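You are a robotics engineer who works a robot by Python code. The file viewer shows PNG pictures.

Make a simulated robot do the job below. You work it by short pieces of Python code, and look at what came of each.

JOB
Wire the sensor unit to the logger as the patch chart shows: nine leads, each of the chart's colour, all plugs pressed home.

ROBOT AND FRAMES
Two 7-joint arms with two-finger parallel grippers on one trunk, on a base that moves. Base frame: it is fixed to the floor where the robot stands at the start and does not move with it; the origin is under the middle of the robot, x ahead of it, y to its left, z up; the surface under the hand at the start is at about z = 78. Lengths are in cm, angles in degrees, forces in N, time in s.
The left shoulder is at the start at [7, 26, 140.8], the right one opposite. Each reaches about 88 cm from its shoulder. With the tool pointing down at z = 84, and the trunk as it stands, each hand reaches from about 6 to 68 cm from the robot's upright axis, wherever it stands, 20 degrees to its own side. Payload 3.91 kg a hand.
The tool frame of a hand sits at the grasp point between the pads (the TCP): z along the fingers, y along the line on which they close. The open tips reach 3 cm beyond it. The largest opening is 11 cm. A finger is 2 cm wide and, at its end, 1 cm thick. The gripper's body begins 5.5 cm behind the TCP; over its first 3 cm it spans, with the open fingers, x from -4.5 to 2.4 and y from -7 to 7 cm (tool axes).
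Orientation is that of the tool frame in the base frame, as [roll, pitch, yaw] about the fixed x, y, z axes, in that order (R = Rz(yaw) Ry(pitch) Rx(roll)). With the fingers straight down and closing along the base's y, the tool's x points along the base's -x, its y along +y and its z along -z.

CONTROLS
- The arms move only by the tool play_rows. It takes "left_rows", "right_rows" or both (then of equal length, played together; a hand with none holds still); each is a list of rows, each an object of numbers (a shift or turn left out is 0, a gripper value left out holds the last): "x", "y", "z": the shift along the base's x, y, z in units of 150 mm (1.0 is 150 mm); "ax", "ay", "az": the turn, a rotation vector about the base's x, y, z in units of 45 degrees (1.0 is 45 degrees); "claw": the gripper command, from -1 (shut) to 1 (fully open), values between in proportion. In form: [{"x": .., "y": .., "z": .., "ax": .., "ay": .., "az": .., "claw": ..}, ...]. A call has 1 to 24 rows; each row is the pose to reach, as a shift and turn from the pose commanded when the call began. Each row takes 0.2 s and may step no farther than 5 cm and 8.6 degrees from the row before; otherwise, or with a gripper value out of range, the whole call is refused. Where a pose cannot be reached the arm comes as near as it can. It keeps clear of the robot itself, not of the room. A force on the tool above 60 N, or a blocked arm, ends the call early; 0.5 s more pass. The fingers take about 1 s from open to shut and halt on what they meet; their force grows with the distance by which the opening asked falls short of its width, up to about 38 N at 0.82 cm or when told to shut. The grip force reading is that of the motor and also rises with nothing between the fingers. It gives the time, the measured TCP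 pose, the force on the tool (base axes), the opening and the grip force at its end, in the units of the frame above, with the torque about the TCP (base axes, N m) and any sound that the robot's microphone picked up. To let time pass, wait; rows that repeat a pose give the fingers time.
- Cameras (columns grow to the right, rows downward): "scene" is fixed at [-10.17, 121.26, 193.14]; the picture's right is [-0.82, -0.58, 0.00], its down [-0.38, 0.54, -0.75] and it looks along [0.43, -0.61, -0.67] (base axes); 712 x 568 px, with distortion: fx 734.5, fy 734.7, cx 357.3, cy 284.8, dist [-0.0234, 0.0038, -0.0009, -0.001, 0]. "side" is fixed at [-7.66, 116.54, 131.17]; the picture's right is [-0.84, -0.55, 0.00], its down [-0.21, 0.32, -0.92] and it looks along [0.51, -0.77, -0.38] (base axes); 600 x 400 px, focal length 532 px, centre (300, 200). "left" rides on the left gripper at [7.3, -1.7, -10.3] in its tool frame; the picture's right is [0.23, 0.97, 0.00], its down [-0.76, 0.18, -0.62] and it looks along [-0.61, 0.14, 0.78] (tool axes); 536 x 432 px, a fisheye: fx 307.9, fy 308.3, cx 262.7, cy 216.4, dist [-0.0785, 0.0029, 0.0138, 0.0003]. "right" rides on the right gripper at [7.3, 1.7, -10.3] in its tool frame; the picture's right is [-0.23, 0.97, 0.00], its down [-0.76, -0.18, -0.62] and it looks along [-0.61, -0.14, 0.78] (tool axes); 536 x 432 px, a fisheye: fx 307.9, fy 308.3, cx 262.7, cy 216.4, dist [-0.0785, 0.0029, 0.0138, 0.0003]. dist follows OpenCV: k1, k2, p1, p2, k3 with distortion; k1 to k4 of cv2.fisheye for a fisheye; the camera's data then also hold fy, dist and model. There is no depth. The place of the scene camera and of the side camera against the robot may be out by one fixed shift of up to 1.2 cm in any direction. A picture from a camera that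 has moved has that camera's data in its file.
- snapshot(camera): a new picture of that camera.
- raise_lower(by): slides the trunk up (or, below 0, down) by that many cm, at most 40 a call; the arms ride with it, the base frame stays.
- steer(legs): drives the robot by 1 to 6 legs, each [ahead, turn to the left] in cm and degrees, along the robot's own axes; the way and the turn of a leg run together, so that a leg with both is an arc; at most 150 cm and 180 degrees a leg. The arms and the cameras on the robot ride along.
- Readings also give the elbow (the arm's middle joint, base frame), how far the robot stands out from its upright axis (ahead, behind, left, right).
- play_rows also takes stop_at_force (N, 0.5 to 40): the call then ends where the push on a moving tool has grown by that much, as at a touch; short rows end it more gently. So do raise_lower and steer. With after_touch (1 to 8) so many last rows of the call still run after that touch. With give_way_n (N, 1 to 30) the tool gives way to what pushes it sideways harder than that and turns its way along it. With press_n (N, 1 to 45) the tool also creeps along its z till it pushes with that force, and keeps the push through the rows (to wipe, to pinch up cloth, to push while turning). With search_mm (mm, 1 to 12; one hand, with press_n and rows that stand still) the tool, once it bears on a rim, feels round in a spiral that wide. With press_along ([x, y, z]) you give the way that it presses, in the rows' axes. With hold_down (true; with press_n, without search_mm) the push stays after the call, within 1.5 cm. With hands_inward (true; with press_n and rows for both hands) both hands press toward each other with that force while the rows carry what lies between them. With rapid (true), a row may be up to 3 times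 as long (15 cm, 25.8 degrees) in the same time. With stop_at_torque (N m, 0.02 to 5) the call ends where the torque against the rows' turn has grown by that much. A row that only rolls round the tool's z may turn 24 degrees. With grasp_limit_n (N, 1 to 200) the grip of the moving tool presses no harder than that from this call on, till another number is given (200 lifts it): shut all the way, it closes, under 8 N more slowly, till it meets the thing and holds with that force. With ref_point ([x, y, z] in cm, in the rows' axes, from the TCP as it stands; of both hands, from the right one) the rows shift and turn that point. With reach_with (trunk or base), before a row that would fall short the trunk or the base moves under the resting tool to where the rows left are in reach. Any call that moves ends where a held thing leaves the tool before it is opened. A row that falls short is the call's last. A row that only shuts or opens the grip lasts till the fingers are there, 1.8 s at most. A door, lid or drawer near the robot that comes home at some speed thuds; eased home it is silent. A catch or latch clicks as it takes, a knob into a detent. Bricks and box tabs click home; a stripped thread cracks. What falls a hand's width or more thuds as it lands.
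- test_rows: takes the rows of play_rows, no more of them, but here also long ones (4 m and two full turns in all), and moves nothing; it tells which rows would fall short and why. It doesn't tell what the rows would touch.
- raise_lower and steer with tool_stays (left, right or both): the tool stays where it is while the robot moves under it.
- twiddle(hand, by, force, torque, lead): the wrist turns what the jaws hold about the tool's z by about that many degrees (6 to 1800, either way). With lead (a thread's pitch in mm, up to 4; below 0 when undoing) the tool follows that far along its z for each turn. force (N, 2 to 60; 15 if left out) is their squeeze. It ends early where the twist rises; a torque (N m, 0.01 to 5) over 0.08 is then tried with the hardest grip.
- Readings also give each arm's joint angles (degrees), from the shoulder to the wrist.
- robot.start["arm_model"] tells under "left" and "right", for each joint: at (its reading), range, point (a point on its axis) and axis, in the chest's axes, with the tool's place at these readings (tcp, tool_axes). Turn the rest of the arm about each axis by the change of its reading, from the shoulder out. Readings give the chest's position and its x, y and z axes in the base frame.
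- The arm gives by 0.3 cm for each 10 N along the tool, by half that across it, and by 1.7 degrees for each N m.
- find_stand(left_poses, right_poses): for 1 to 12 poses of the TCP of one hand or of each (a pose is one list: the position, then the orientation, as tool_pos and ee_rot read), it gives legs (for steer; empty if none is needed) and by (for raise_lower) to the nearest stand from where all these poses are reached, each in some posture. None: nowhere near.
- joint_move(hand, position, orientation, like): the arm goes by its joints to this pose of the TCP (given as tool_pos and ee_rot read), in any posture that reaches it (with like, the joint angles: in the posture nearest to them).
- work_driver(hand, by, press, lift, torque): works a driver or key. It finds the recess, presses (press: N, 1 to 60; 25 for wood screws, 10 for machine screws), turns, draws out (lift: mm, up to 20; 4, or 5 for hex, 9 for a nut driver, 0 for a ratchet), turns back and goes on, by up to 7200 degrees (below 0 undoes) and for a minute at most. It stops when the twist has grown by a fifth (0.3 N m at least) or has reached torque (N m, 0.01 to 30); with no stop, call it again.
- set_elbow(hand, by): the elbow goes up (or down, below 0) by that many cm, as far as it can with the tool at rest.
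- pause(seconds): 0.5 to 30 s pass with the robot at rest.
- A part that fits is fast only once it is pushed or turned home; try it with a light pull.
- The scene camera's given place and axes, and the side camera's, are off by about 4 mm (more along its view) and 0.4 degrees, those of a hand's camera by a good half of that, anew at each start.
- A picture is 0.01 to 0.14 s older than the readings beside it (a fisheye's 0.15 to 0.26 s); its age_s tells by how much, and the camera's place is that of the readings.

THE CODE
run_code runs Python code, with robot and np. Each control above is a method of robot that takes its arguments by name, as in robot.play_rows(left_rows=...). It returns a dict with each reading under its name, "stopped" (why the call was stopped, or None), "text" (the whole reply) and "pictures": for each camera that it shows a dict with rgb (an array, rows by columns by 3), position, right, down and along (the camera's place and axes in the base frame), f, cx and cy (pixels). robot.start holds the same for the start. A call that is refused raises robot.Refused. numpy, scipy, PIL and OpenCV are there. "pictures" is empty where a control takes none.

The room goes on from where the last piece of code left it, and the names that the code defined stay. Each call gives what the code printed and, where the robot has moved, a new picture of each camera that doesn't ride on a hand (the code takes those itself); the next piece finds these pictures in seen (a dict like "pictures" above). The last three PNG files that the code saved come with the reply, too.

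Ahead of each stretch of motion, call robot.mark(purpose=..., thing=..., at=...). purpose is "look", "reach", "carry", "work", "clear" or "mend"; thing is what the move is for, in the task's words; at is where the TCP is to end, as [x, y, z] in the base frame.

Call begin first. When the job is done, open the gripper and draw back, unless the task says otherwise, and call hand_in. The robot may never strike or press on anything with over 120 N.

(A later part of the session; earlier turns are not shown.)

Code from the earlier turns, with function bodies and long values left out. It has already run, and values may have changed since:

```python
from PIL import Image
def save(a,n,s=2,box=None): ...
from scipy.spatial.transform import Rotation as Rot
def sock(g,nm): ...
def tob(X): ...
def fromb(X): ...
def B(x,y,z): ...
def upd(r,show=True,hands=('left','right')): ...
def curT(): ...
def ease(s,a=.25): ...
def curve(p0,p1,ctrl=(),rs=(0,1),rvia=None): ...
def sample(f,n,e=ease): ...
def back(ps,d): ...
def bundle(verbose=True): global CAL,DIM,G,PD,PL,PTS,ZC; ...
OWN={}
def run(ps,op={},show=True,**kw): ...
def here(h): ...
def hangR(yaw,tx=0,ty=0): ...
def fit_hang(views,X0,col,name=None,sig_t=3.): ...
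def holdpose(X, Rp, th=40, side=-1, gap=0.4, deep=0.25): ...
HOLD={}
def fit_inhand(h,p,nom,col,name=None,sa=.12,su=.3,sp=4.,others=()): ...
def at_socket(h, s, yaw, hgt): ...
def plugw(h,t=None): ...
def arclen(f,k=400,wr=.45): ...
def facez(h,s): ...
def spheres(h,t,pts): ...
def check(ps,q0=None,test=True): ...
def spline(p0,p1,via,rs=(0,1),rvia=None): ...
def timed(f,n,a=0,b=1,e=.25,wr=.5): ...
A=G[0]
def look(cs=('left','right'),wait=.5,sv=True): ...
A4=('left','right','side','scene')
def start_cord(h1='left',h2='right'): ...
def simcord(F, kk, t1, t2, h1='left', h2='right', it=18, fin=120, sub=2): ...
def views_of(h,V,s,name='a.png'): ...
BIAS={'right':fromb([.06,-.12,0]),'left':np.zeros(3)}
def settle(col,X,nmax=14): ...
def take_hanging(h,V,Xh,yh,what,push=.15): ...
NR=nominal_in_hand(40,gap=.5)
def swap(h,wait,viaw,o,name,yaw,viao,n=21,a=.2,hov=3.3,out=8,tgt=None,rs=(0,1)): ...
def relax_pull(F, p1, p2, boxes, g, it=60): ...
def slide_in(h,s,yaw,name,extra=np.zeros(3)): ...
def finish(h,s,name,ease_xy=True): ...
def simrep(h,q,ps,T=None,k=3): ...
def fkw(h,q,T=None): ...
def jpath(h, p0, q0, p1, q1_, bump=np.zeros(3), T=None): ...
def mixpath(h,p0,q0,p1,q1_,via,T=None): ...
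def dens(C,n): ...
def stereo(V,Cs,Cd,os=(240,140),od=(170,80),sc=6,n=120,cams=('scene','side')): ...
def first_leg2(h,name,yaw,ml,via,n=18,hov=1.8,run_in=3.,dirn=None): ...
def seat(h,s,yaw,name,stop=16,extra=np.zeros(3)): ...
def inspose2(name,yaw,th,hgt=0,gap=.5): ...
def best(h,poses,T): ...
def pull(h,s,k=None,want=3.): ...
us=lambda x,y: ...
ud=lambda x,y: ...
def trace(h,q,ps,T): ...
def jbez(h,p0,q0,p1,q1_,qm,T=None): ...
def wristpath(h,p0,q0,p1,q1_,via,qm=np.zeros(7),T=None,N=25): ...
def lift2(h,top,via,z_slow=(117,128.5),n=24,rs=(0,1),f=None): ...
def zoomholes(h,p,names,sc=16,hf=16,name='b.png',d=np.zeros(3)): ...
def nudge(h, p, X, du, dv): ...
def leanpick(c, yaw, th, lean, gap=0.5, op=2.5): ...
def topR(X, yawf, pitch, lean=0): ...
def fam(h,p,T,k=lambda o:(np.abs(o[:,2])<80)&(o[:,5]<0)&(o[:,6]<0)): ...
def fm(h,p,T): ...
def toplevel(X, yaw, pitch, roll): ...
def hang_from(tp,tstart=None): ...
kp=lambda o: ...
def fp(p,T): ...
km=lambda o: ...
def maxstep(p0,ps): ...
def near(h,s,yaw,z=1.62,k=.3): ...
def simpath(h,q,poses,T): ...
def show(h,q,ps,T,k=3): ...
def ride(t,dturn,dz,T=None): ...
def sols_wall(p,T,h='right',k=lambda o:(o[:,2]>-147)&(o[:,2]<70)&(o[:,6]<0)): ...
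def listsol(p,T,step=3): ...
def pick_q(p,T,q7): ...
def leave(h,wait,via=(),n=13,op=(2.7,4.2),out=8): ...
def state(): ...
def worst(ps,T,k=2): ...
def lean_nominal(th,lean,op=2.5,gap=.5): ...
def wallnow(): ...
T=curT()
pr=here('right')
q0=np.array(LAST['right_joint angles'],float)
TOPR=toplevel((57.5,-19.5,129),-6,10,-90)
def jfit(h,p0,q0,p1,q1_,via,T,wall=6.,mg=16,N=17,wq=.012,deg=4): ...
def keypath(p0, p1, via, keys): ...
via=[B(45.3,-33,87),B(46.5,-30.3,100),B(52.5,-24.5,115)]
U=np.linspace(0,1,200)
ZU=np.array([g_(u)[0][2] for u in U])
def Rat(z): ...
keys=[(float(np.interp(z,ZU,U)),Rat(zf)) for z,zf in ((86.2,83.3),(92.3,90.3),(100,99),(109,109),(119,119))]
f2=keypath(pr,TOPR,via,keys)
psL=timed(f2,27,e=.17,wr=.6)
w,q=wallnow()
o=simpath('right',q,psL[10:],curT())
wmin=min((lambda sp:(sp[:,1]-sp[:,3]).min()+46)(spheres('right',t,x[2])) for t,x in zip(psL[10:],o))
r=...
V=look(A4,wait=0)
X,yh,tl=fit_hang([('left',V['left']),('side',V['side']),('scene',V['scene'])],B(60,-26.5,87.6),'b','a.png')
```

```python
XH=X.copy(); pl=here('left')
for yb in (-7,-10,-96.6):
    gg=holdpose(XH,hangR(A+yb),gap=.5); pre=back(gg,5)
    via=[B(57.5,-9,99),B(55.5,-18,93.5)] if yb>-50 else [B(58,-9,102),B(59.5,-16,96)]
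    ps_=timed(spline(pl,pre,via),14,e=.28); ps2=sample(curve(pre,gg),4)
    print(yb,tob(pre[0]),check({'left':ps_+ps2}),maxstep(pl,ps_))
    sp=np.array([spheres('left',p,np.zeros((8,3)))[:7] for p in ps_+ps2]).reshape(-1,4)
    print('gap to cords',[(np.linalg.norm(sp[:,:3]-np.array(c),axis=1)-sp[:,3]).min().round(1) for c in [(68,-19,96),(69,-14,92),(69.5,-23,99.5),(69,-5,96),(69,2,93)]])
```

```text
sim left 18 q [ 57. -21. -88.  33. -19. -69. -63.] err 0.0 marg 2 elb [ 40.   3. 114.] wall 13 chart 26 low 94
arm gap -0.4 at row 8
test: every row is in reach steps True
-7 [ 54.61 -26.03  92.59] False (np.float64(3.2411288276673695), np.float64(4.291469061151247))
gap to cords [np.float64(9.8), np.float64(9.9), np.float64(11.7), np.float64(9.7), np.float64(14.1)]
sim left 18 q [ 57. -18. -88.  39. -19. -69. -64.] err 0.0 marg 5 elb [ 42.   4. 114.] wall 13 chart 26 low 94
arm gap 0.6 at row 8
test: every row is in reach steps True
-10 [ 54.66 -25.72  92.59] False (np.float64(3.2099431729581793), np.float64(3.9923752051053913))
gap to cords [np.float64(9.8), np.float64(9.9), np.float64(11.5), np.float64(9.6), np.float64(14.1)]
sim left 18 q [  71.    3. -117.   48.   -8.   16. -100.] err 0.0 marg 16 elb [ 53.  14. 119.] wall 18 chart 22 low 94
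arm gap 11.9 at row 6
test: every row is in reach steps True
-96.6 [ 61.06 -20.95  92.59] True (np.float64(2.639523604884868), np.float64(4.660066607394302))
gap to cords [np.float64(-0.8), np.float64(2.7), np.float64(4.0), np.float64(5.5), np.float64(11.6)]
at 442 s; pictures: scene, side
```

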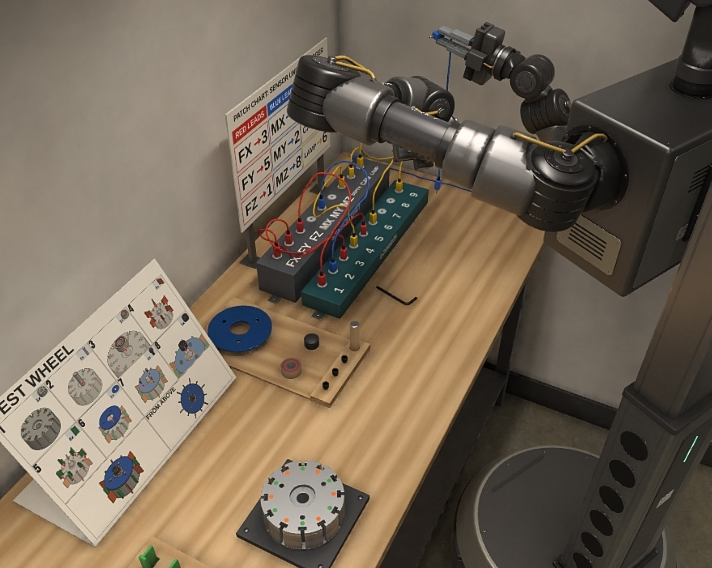

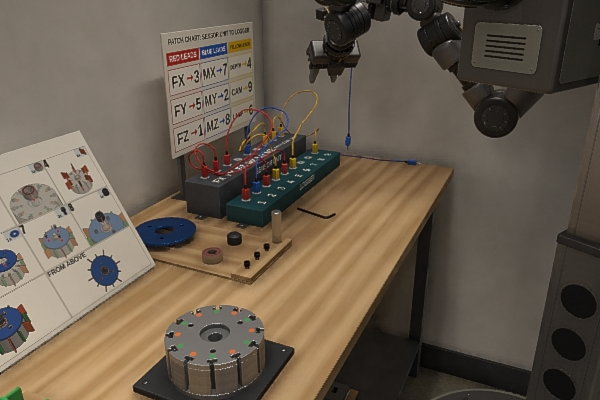

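```python
gg=holdpose(XH,hangR(A-93),gap=.5); pre=back(gg,5); pre=(pre[0]+fromb([-.5,0,0]),pre[1])
ps_=timed(spline(pl,pre,[B(57.8,-9,102),B(58.8,-16,96)]),12,e=.28)
if check({'left':ps_}):
    robot.mark(purpose='reach',thing='free plug of the blue MZ lead',at=gg[0].tolist())
    r=run({'left':ps_}); V=look(A4)
    X,yh,tl=fit_hang([('left',V['left']),('side',V['side']),('scene',V['scene'])],XH,'b','a.png')
```

```text
sim left 12 q [  75.   12. -116.   68.   -8.    4.  -97.] err 0.0 marg 16 elb [ 57.  19. 122.] wall 22 chart 24 low 97
arm gap 11.7 at row 5
test: every row is in reach steps True
t 444.5 stopped None chest [  4.29  10.84 133.17]
  left posB [ 60.19 -20.88  92.58] rot [179.9, -50.3, -84.5] F [-0.2, -0.7, -1.1] open 4.27 gf 0.0 q [  75.   13. -116.   68.   -8.    4.  -97.] elbB [ 57.  19. 122.]
  extra {"left joints allow a turn about the tool's z of": [90.0, -360.0]}
hang [ 60.42 -26.55  87.37] yawB 2.0 tilt [-1.09 -0.67] off [-0.   -0.    0.36 -0.27  0.01  0.46] cost 21.9
at 445 s; pictures: scene, side, l.png, r.png, a.png
```

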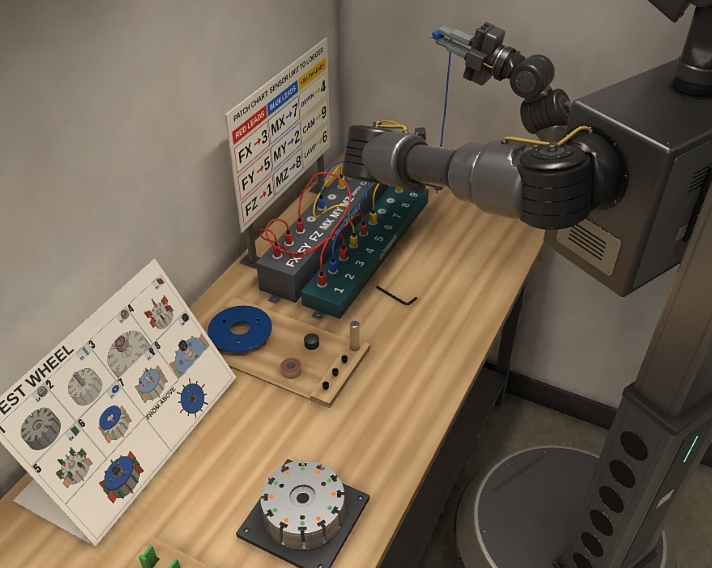

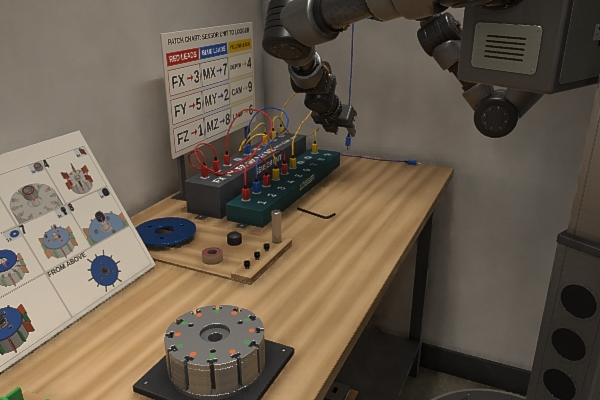

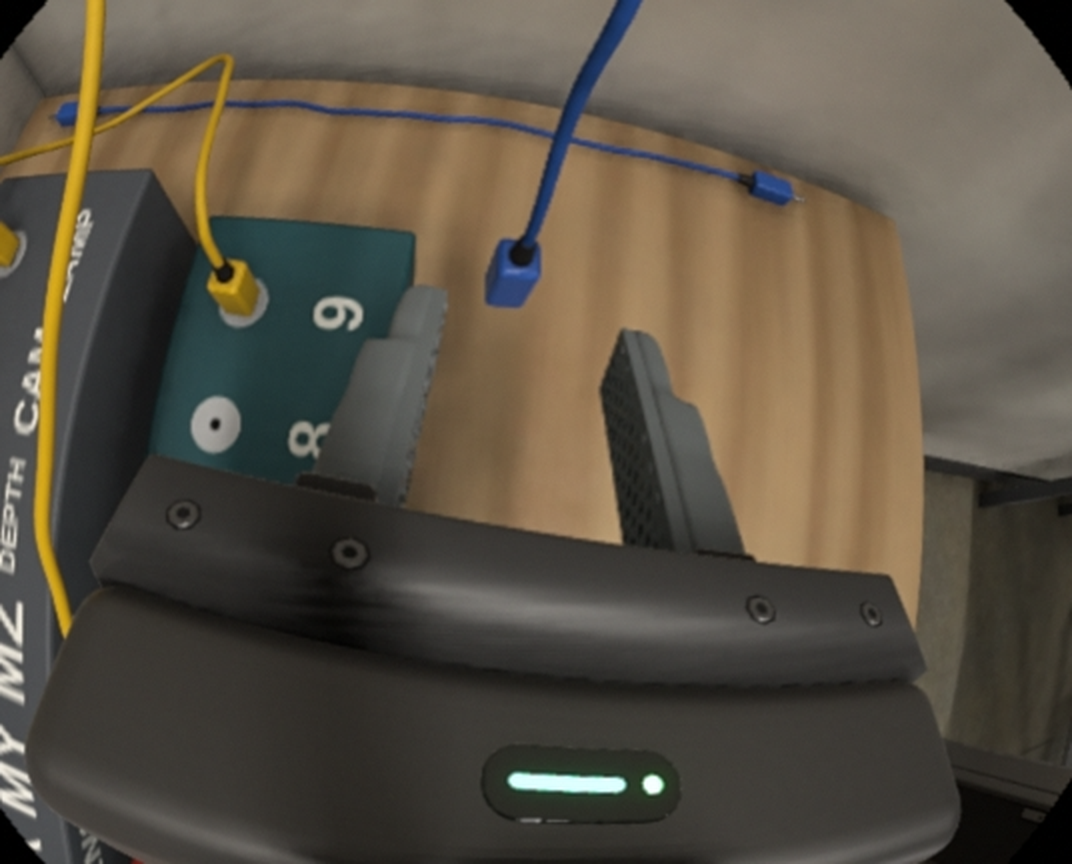

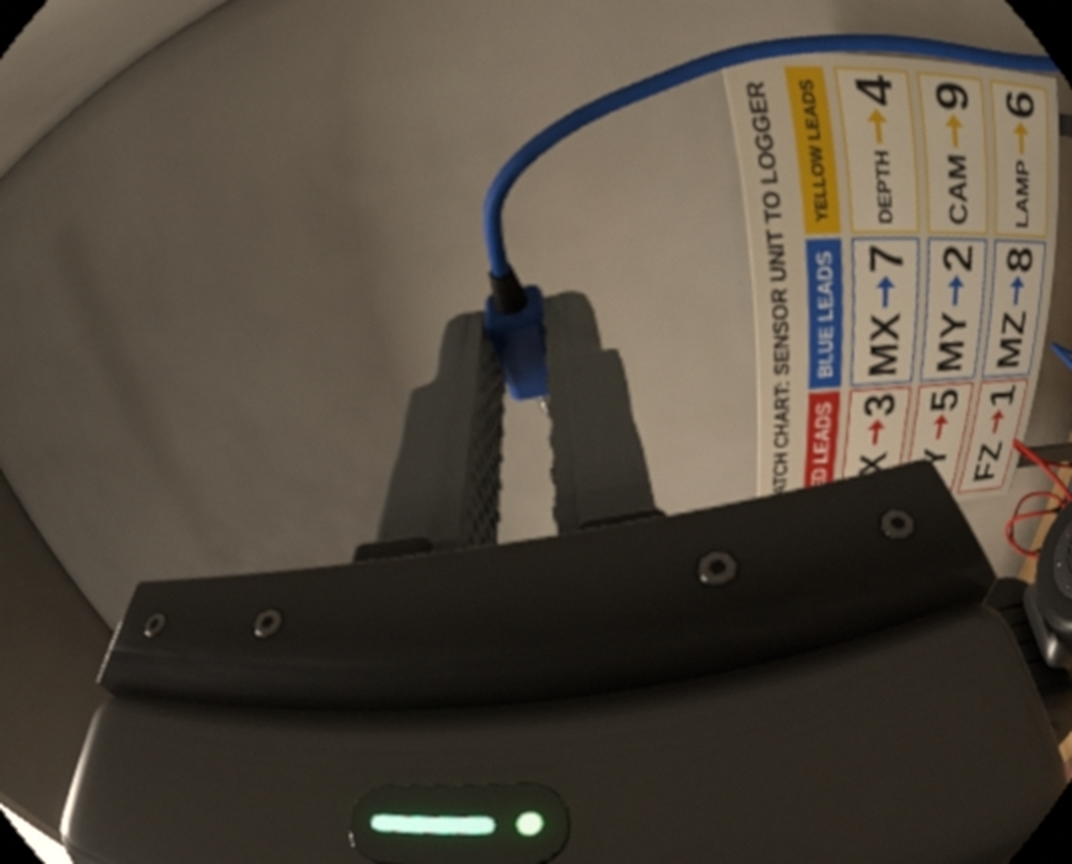

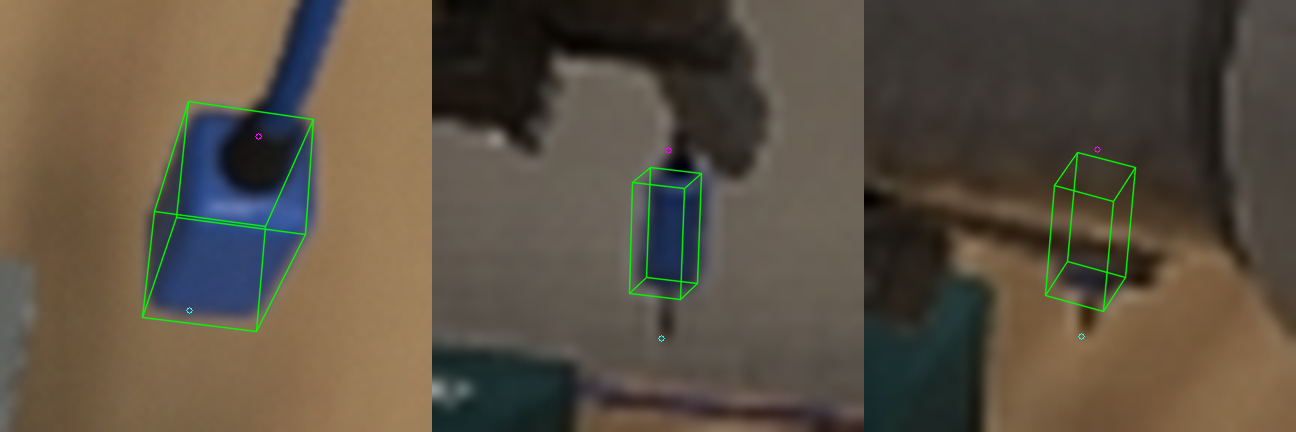

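```python
X,yh,tl=fit_hang([('left',V['left']),('side',V['side'])],XH,'b','a.png')
X=X*.7+XH*.3 if np.linalg.norm(X-XH)<.4 else X
yg=((yh-A+45)%90-45)-90; yg=.7*yg+.3*(-95); print(yg,tob(X))
if np.linalg.norm(X-XH)<.5 and -102<yg<-84:
    r=take_hanging('left',V,X,A+yg,'free plug of the blue MZ lead',push=.15)
    V=look(A4)
    HOLD['left'],im=fit_inhand('left',V['left'],NR,'b',True,sp=.5,others=[('side',V['side'])])
    Image.fromarray(im).save('b.png')
```

```text
hang [ 60.44 -26.46  87.54] yawB 1.7 tilt [-1.6  -0.63] off [-0.    0.    0.44 -0.05] cost 6.7
-90.33412551983794 [ 60.42 -26.54  87.55]
t 447.0 stopped None chest [  4.29  10.85 133.17]
  left posB [ 60.48 -24.77  89.29] rot [179.9, -50.0, -82.1] F [0.1, -0.4, -0.1] open 1.28 gf 37.6 q [  70.    4. -116.   53.   -8.    7.  -97.] elbB [ 54.  14. 119.]
  extra {'left_mean force': [-0.02, -0.14, -0.13], 'right_mean force': [-0.13, 0.16, -0.08], "left joints allow a turn about the tool's z of": [100.0, -320.0]}
inhand left da,du,pitch [0.18 0.07 0.6 ] res px [ 0.7  0.3  0.  -0.2  0.4  0.2 -0.1  0.2  0.1] [-1, -1, -1, -1, 1, 1, 1, 1, 1]
at 448 s; pictures: scene, side, l.png, r.png, b.png
```

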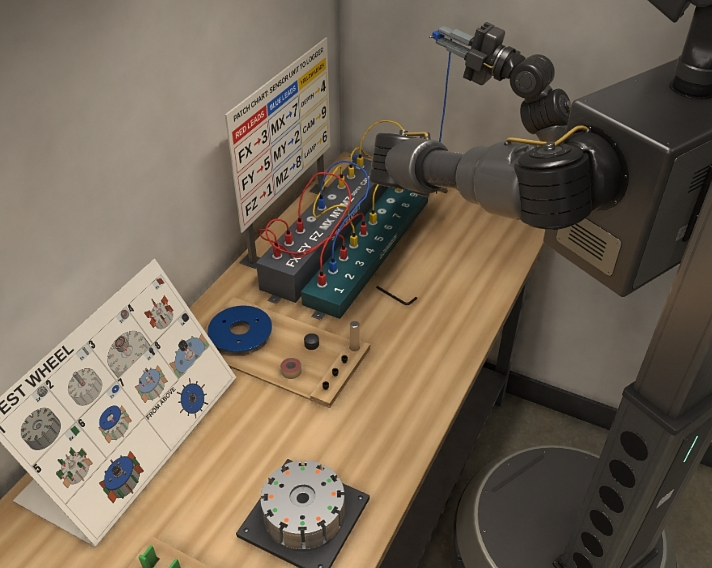

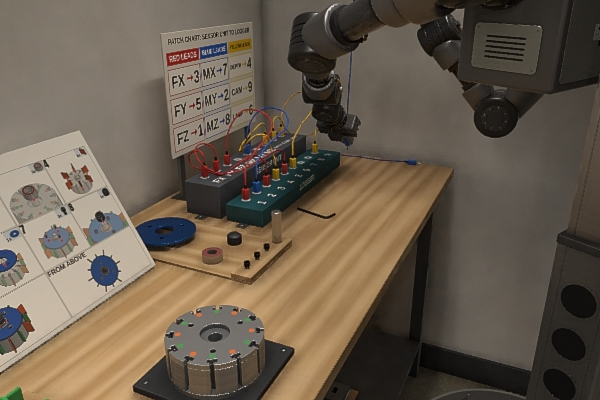

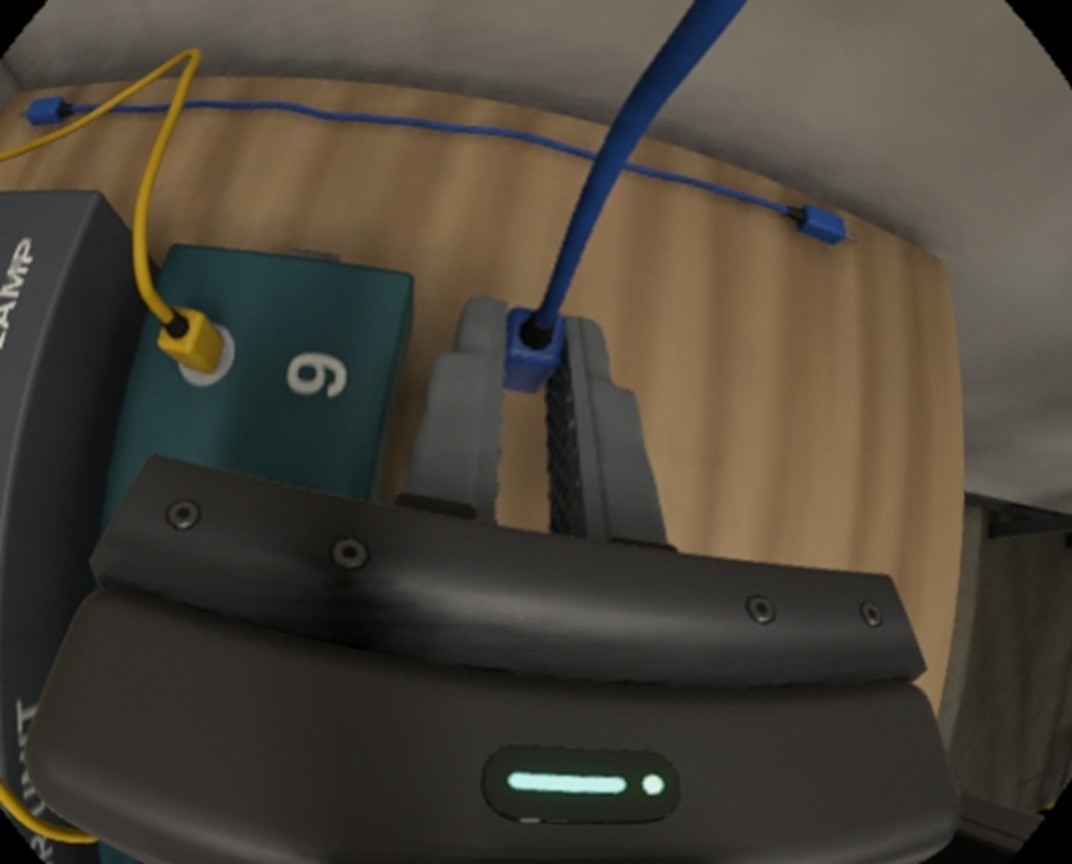

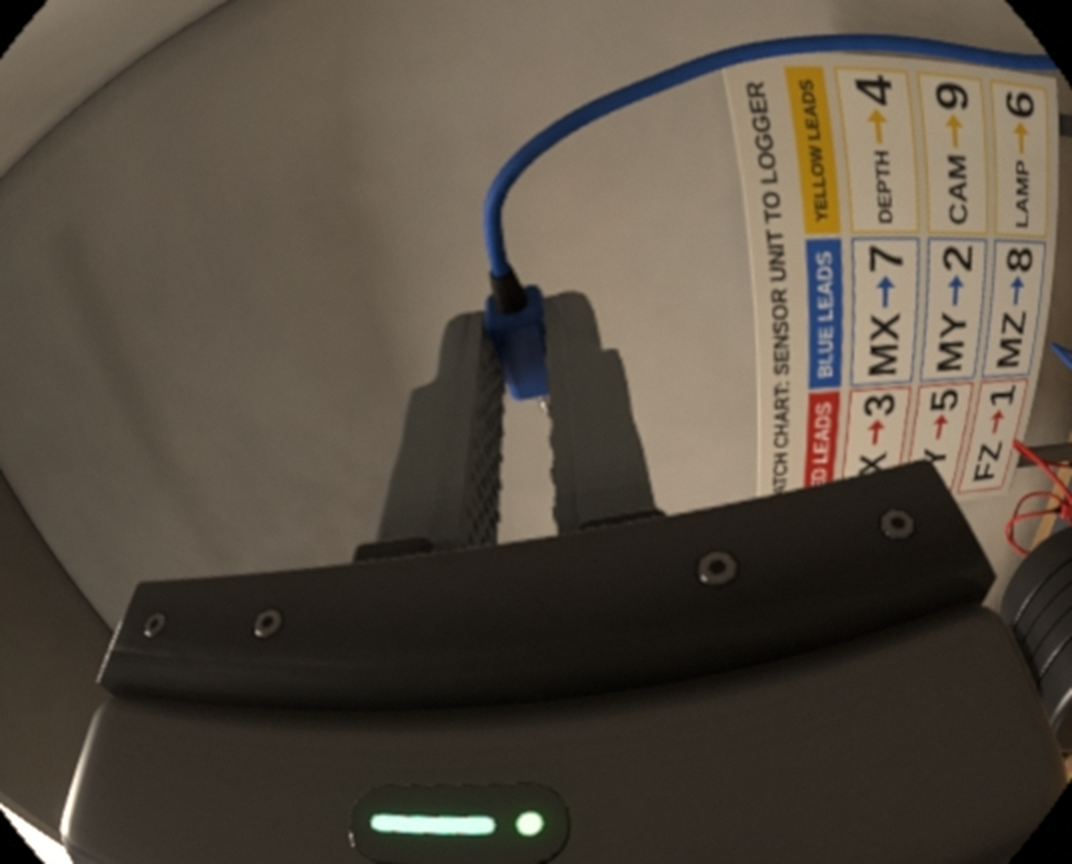

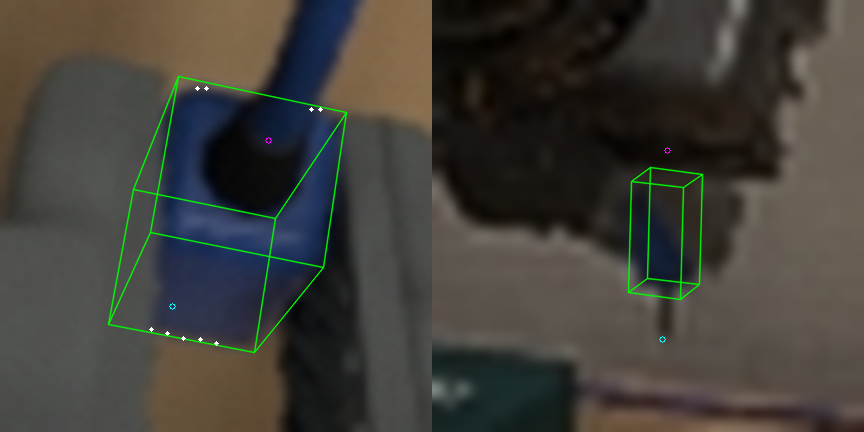

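```python
T=curT(); pl=here('left'); pr=here('right'); s6=sock(G,'S6'); Y6=-25
t6=at_socket('left',s6,Y6,1.8); P6=lambda dx,dy,h:at_socket('left',s6+fromb([dx,dy,0]),Y6,h)[0]
fl=spline(pl,t6,[B(59.8,-24,97),B(62.5,-21.5,105),B(69,-16.5,107),P6(-5,-2.4,12),P6(-4,-1.8,5),P6(-2.6,-1.,2.2),P6(-1,-.3,1.83)],rs=(.08,.55))
gl=arclen(fl,200,.5); n=23
psl=[gl(.55*ease(k/n,.22)+.45*(1-(1-ease(k/n,.22))**1.6)) for k in range(1,n+1)]
tr=toplevel((65,-27.5,113),-12,-4,-40)
psr=timed(curve(pr,tr,[B(59,-29,129),B(64,-29.5,122)]),n,0,.8,e=.28)
ps={'left':psl,'right':psr}; print(check(ps),maxstep(pl,psl))
for p in psl[6:]: print(tob(plugw('left',p)[0]).round(1),end=' ')
F0_,kk=start_cord('right','left'); Fb,Xb=simcord(F0_,kk,[pr]+psr,[pl]+psl,'right','left',it=10,sub=1); print(); print(tob(Xb)[::3].round(0).tolist())
print([round(float(np.linalg.norm(plugw('left',a)[0]-plugw('right',b)[0])),0) for a,b in zip(psl,psr)])
```

```text
sim left 23 q [  73.   12. -111.   53.  -23.  -33.  -55.] err 0.0 marg 23 elb [ 57.  19. 121.] wall 18 chart 8 low 94
sim right 23 q [  34.    7.  -39.   92.   16.  -37. -123.] err 0.0 marg 15 elb [ 18. -28. 103.] wall 9 chart 23 low 95
arm gap 4.4 at row 11
test: every row is in reach steps True
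True (np.float64(3.398120041625794), np.float64(7.396120216229556))
[ 61.7 -24.6 100.2] [ 62.7 -23.8 101.9] [ 64.  -22.8 103.3] [ 65.4 -21.5 104.3] [ 67.1 -20.2 104.9] [ 69.  -18.6 105.2] [ 71.2 -17.  104.9] [ 73.9 -15.2 103.7] [ 76.3 -13.9 101.7] [ 77.6 -13.1  98.9] [ 78.  -12.9  95.9] [ 78.3 -12.7  93. ] [ 79.2 -12.2  90.6] [ 80.8 -11.4  89.8] [ 81.8 -11.   89.8] [ 82.3 -10.9  89.7] [ 82.3 -10.9  89.7] 
[[67.0, -30.0, 115.0], [69.0, -33.0, 115.0], [72.0, -33.0, 111.0], [74.0, -30.0, 108.0], [76.0, -27.0, 105.0], [77.0, -23.0, 103.0], [79.0, -19.0, 101.0], [80.0, -15.0, 99.0], [82.0, -12.0, 96.0]]
[43.0, 42.0, 39.0, 36.0, 33.0, 30.0, 27.0, 24.0, 22.0, 20.0, 18.0, 18.0, 18.0, 19.0, 21.0, 23.0, 25.0, 27.0, 29.0, 31.0, 32.0, 32.0, 32.0]
at 448 s; pictures: scene, side
```

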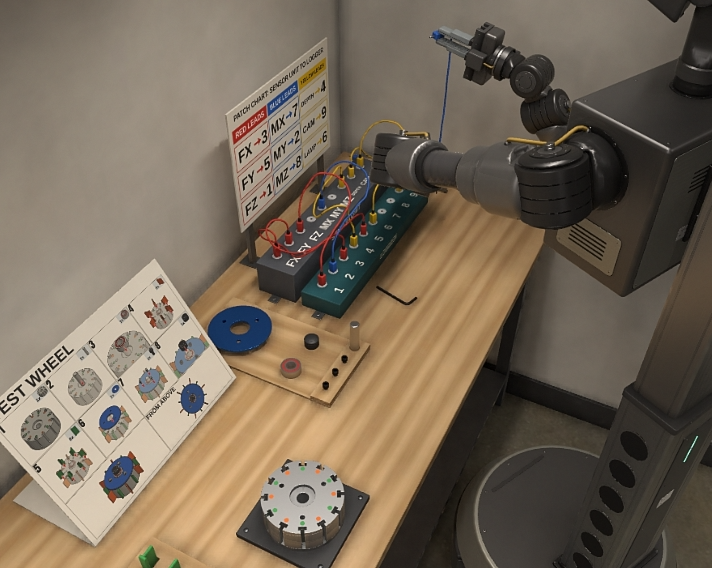

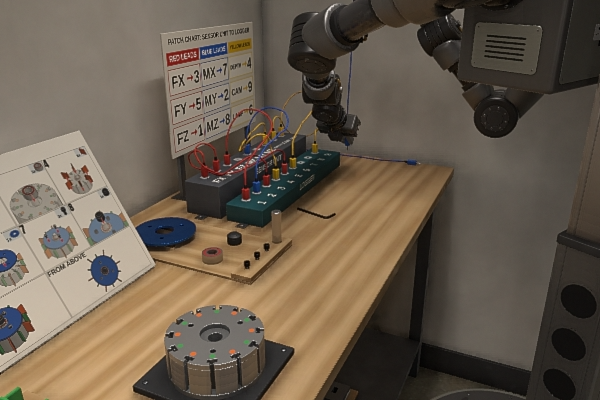

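```python
psr=timed(curve(pr,tr,[B(59,-30,131),B(63,-31,126)]),n,0,.92,e=.28)
ps={'left':psl,'right':psr}
if check(ps):
    robot.mark(purpose='carry',thing='blue lead plug to the MZ socket',at=t6[0].tolist())
    r=run(ps)
    V=look(A4)
    HOLD['left']=fit_inhand('left',V['left'],NR,'b',None,sp=.5)
    s=sock(G,'S6'); print(facez('left',s))
    views_of('left',V,s)
```

```text
sim left 23 q [  73.   12. -111.   53.  -23.  -33.  -55.] err 0.0 marg 23 elb [ 57.  19. 121.] wall 18 chart 8 low 94
sim right 23 q [  35.    7.  -40.   92.   16.  -37. -122.] err 0.0 marg 15 elb [ 18. -29. 103.] wall 9 chart 23 low 95
arm gap 8.1 at row 11
test: every row is in reach steps True
t 452.7 stopped None chest [  4.25  10.77 133.48]
  left posB [80.51 -9.94 91.58] rot [-179.7, -49.4, -16.8] F [-0.1, -0.8, -0.6] open 1.28 gf 38.3 q [  73.   12. -112.   53.  -22.  -33.  -54.] elbB [ 56.  19. 121.]
  right posB [ 65.21 -27.58 112.84] rot [-96.1, -49.7, -88.9] F [0.5, -0.2, -0.2] open 1.24 gf 38.3 q [  34.    6.  -38.   92.   15.  -36. -123.] elbB [ 18. -28. 104.]
  extra {"left joints allow a turn about the tool's z of": [150.0, -280.0], "right joints allow a turn about the tool's z of": [70.0, -140.0]}
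inhand left da,du,pitch [0.02 0.1  0.04] res px [ 0.3 -0.2  0.2 -0.3 -0.2  0.3 -0. ] [-1, -1, 1, 1, 1, 1, 1]
[-0.06  0.08  1.8 ]
at 453 s; pictures: scene, side, l.png, r.png, a.png
```

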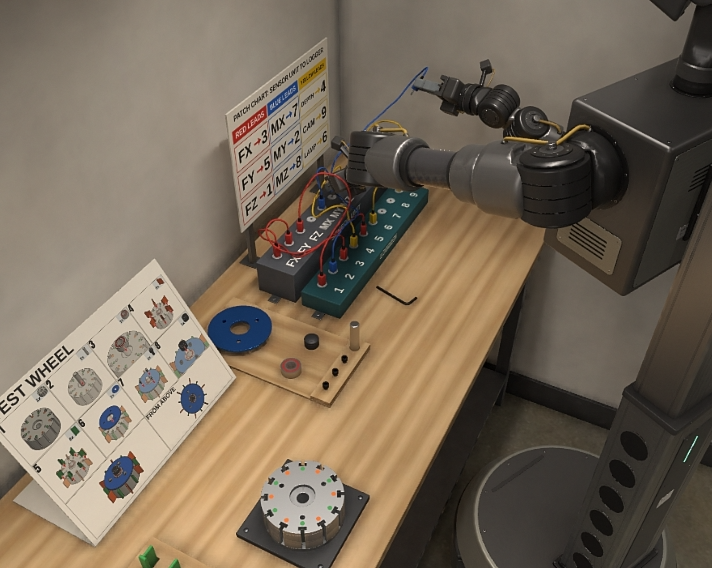

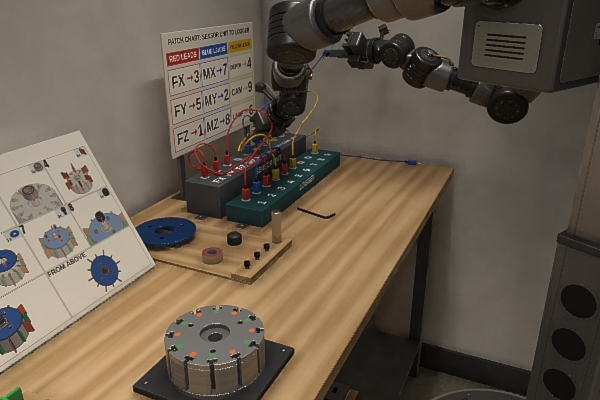

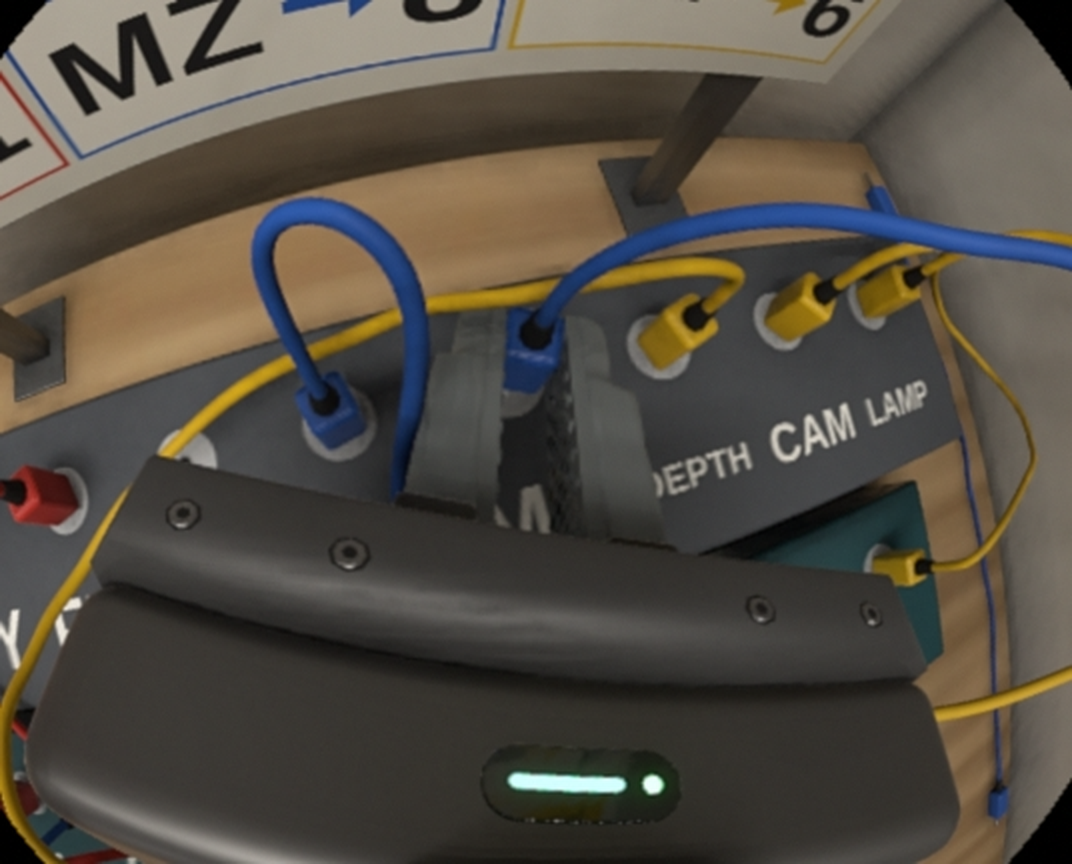

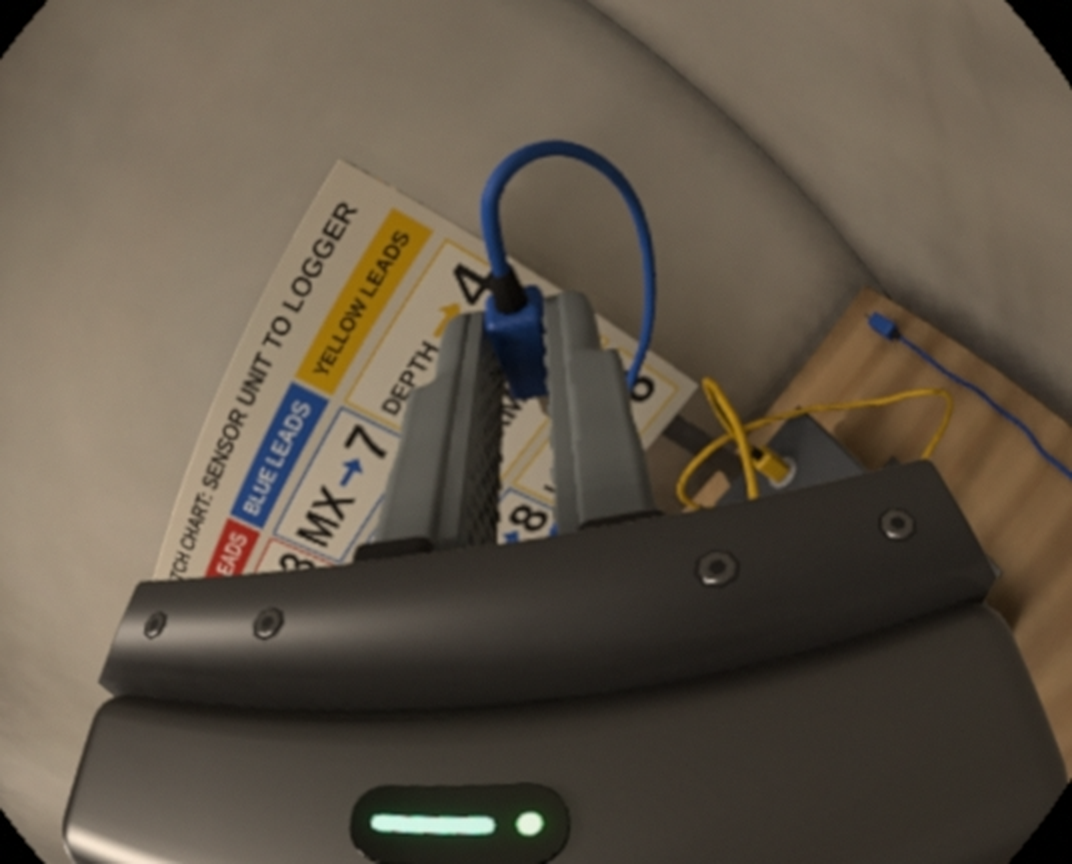

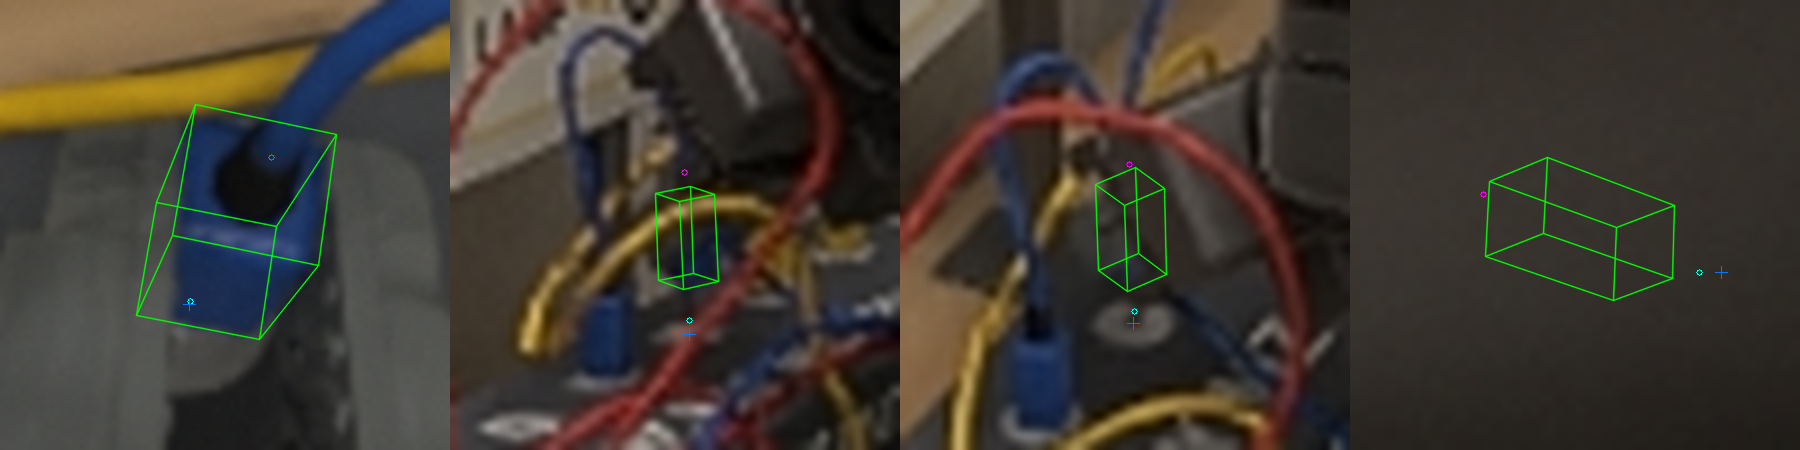

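```python
zoomholes('left',V['left'],['S4','S5','S6','S7'],sc=10,hf=24)
h1=fit_inhand('left',V['left'],NR,'b','c.png',sp=.5); print(h1[0])
```

```text
inhand left da,du,pitch [0.02 0.1  0.04] res px [ 0.3 -0.2  0.2 -0.3 -0.2  0.3 -0. ] [-1, -1, 1, 1, 1, 1, 1]
[-0.17  0.    2.61]
at 453 s; pictures: b.png, c.png
```

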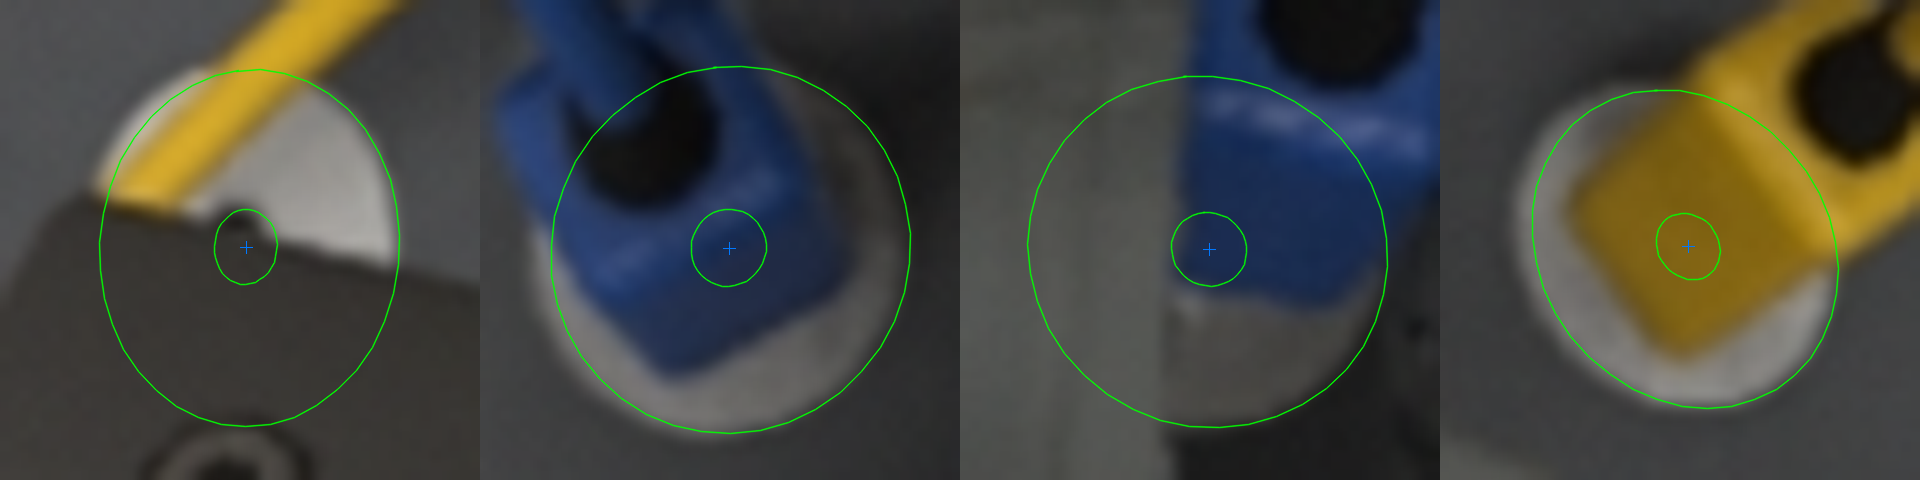

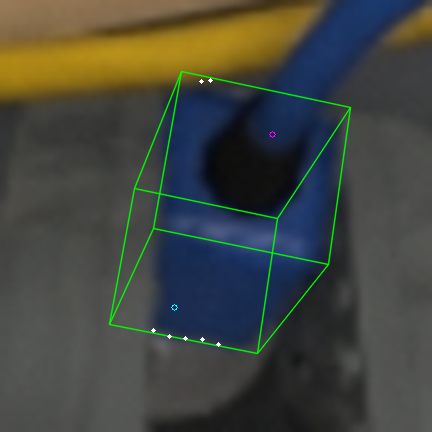

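```python
c0,R0_=NR; HOLD['left']=(c0+R0_@np.array([.15,0,.08]),R0_@Rot.from_rotvec(np.radians([0,.4,0])).as_matrix())
s=nudge('left',V['left'],sock(G,'S6'),-1.15,-.4)+BIAS['left']; print(tob(s),facez('left',s))
robot.mark(purpose='work',thing='blue lead plug into the MZ socket',at=at_socket('left',s,Y6,0)[0].tolist())
ok=seat('left',s,Y6,'S6',stop=14); print(ok)
V=look(A4,wait=0); views_of('left',V,s)
```

```text
[ 82.36 -10.83  86.54] [-0.07  0.01  1.67]
seat: face [-0.04 -0.09 -0.09] F [1.6, 0.1, 3.4] heard snap | stopped in row 8 (left hand): the force on the tool changed by as much as was asked; the commanded pose now lies on the row's line, as far along as the tool got
pull: face [-0.04 -0.1  -0.09] F [1.46, -0.04, -2.38] [1.8, 0.3, -3.0] heard None
held
True
at 457 s; pictures: scene, side, l.png, r.png, a.png
```

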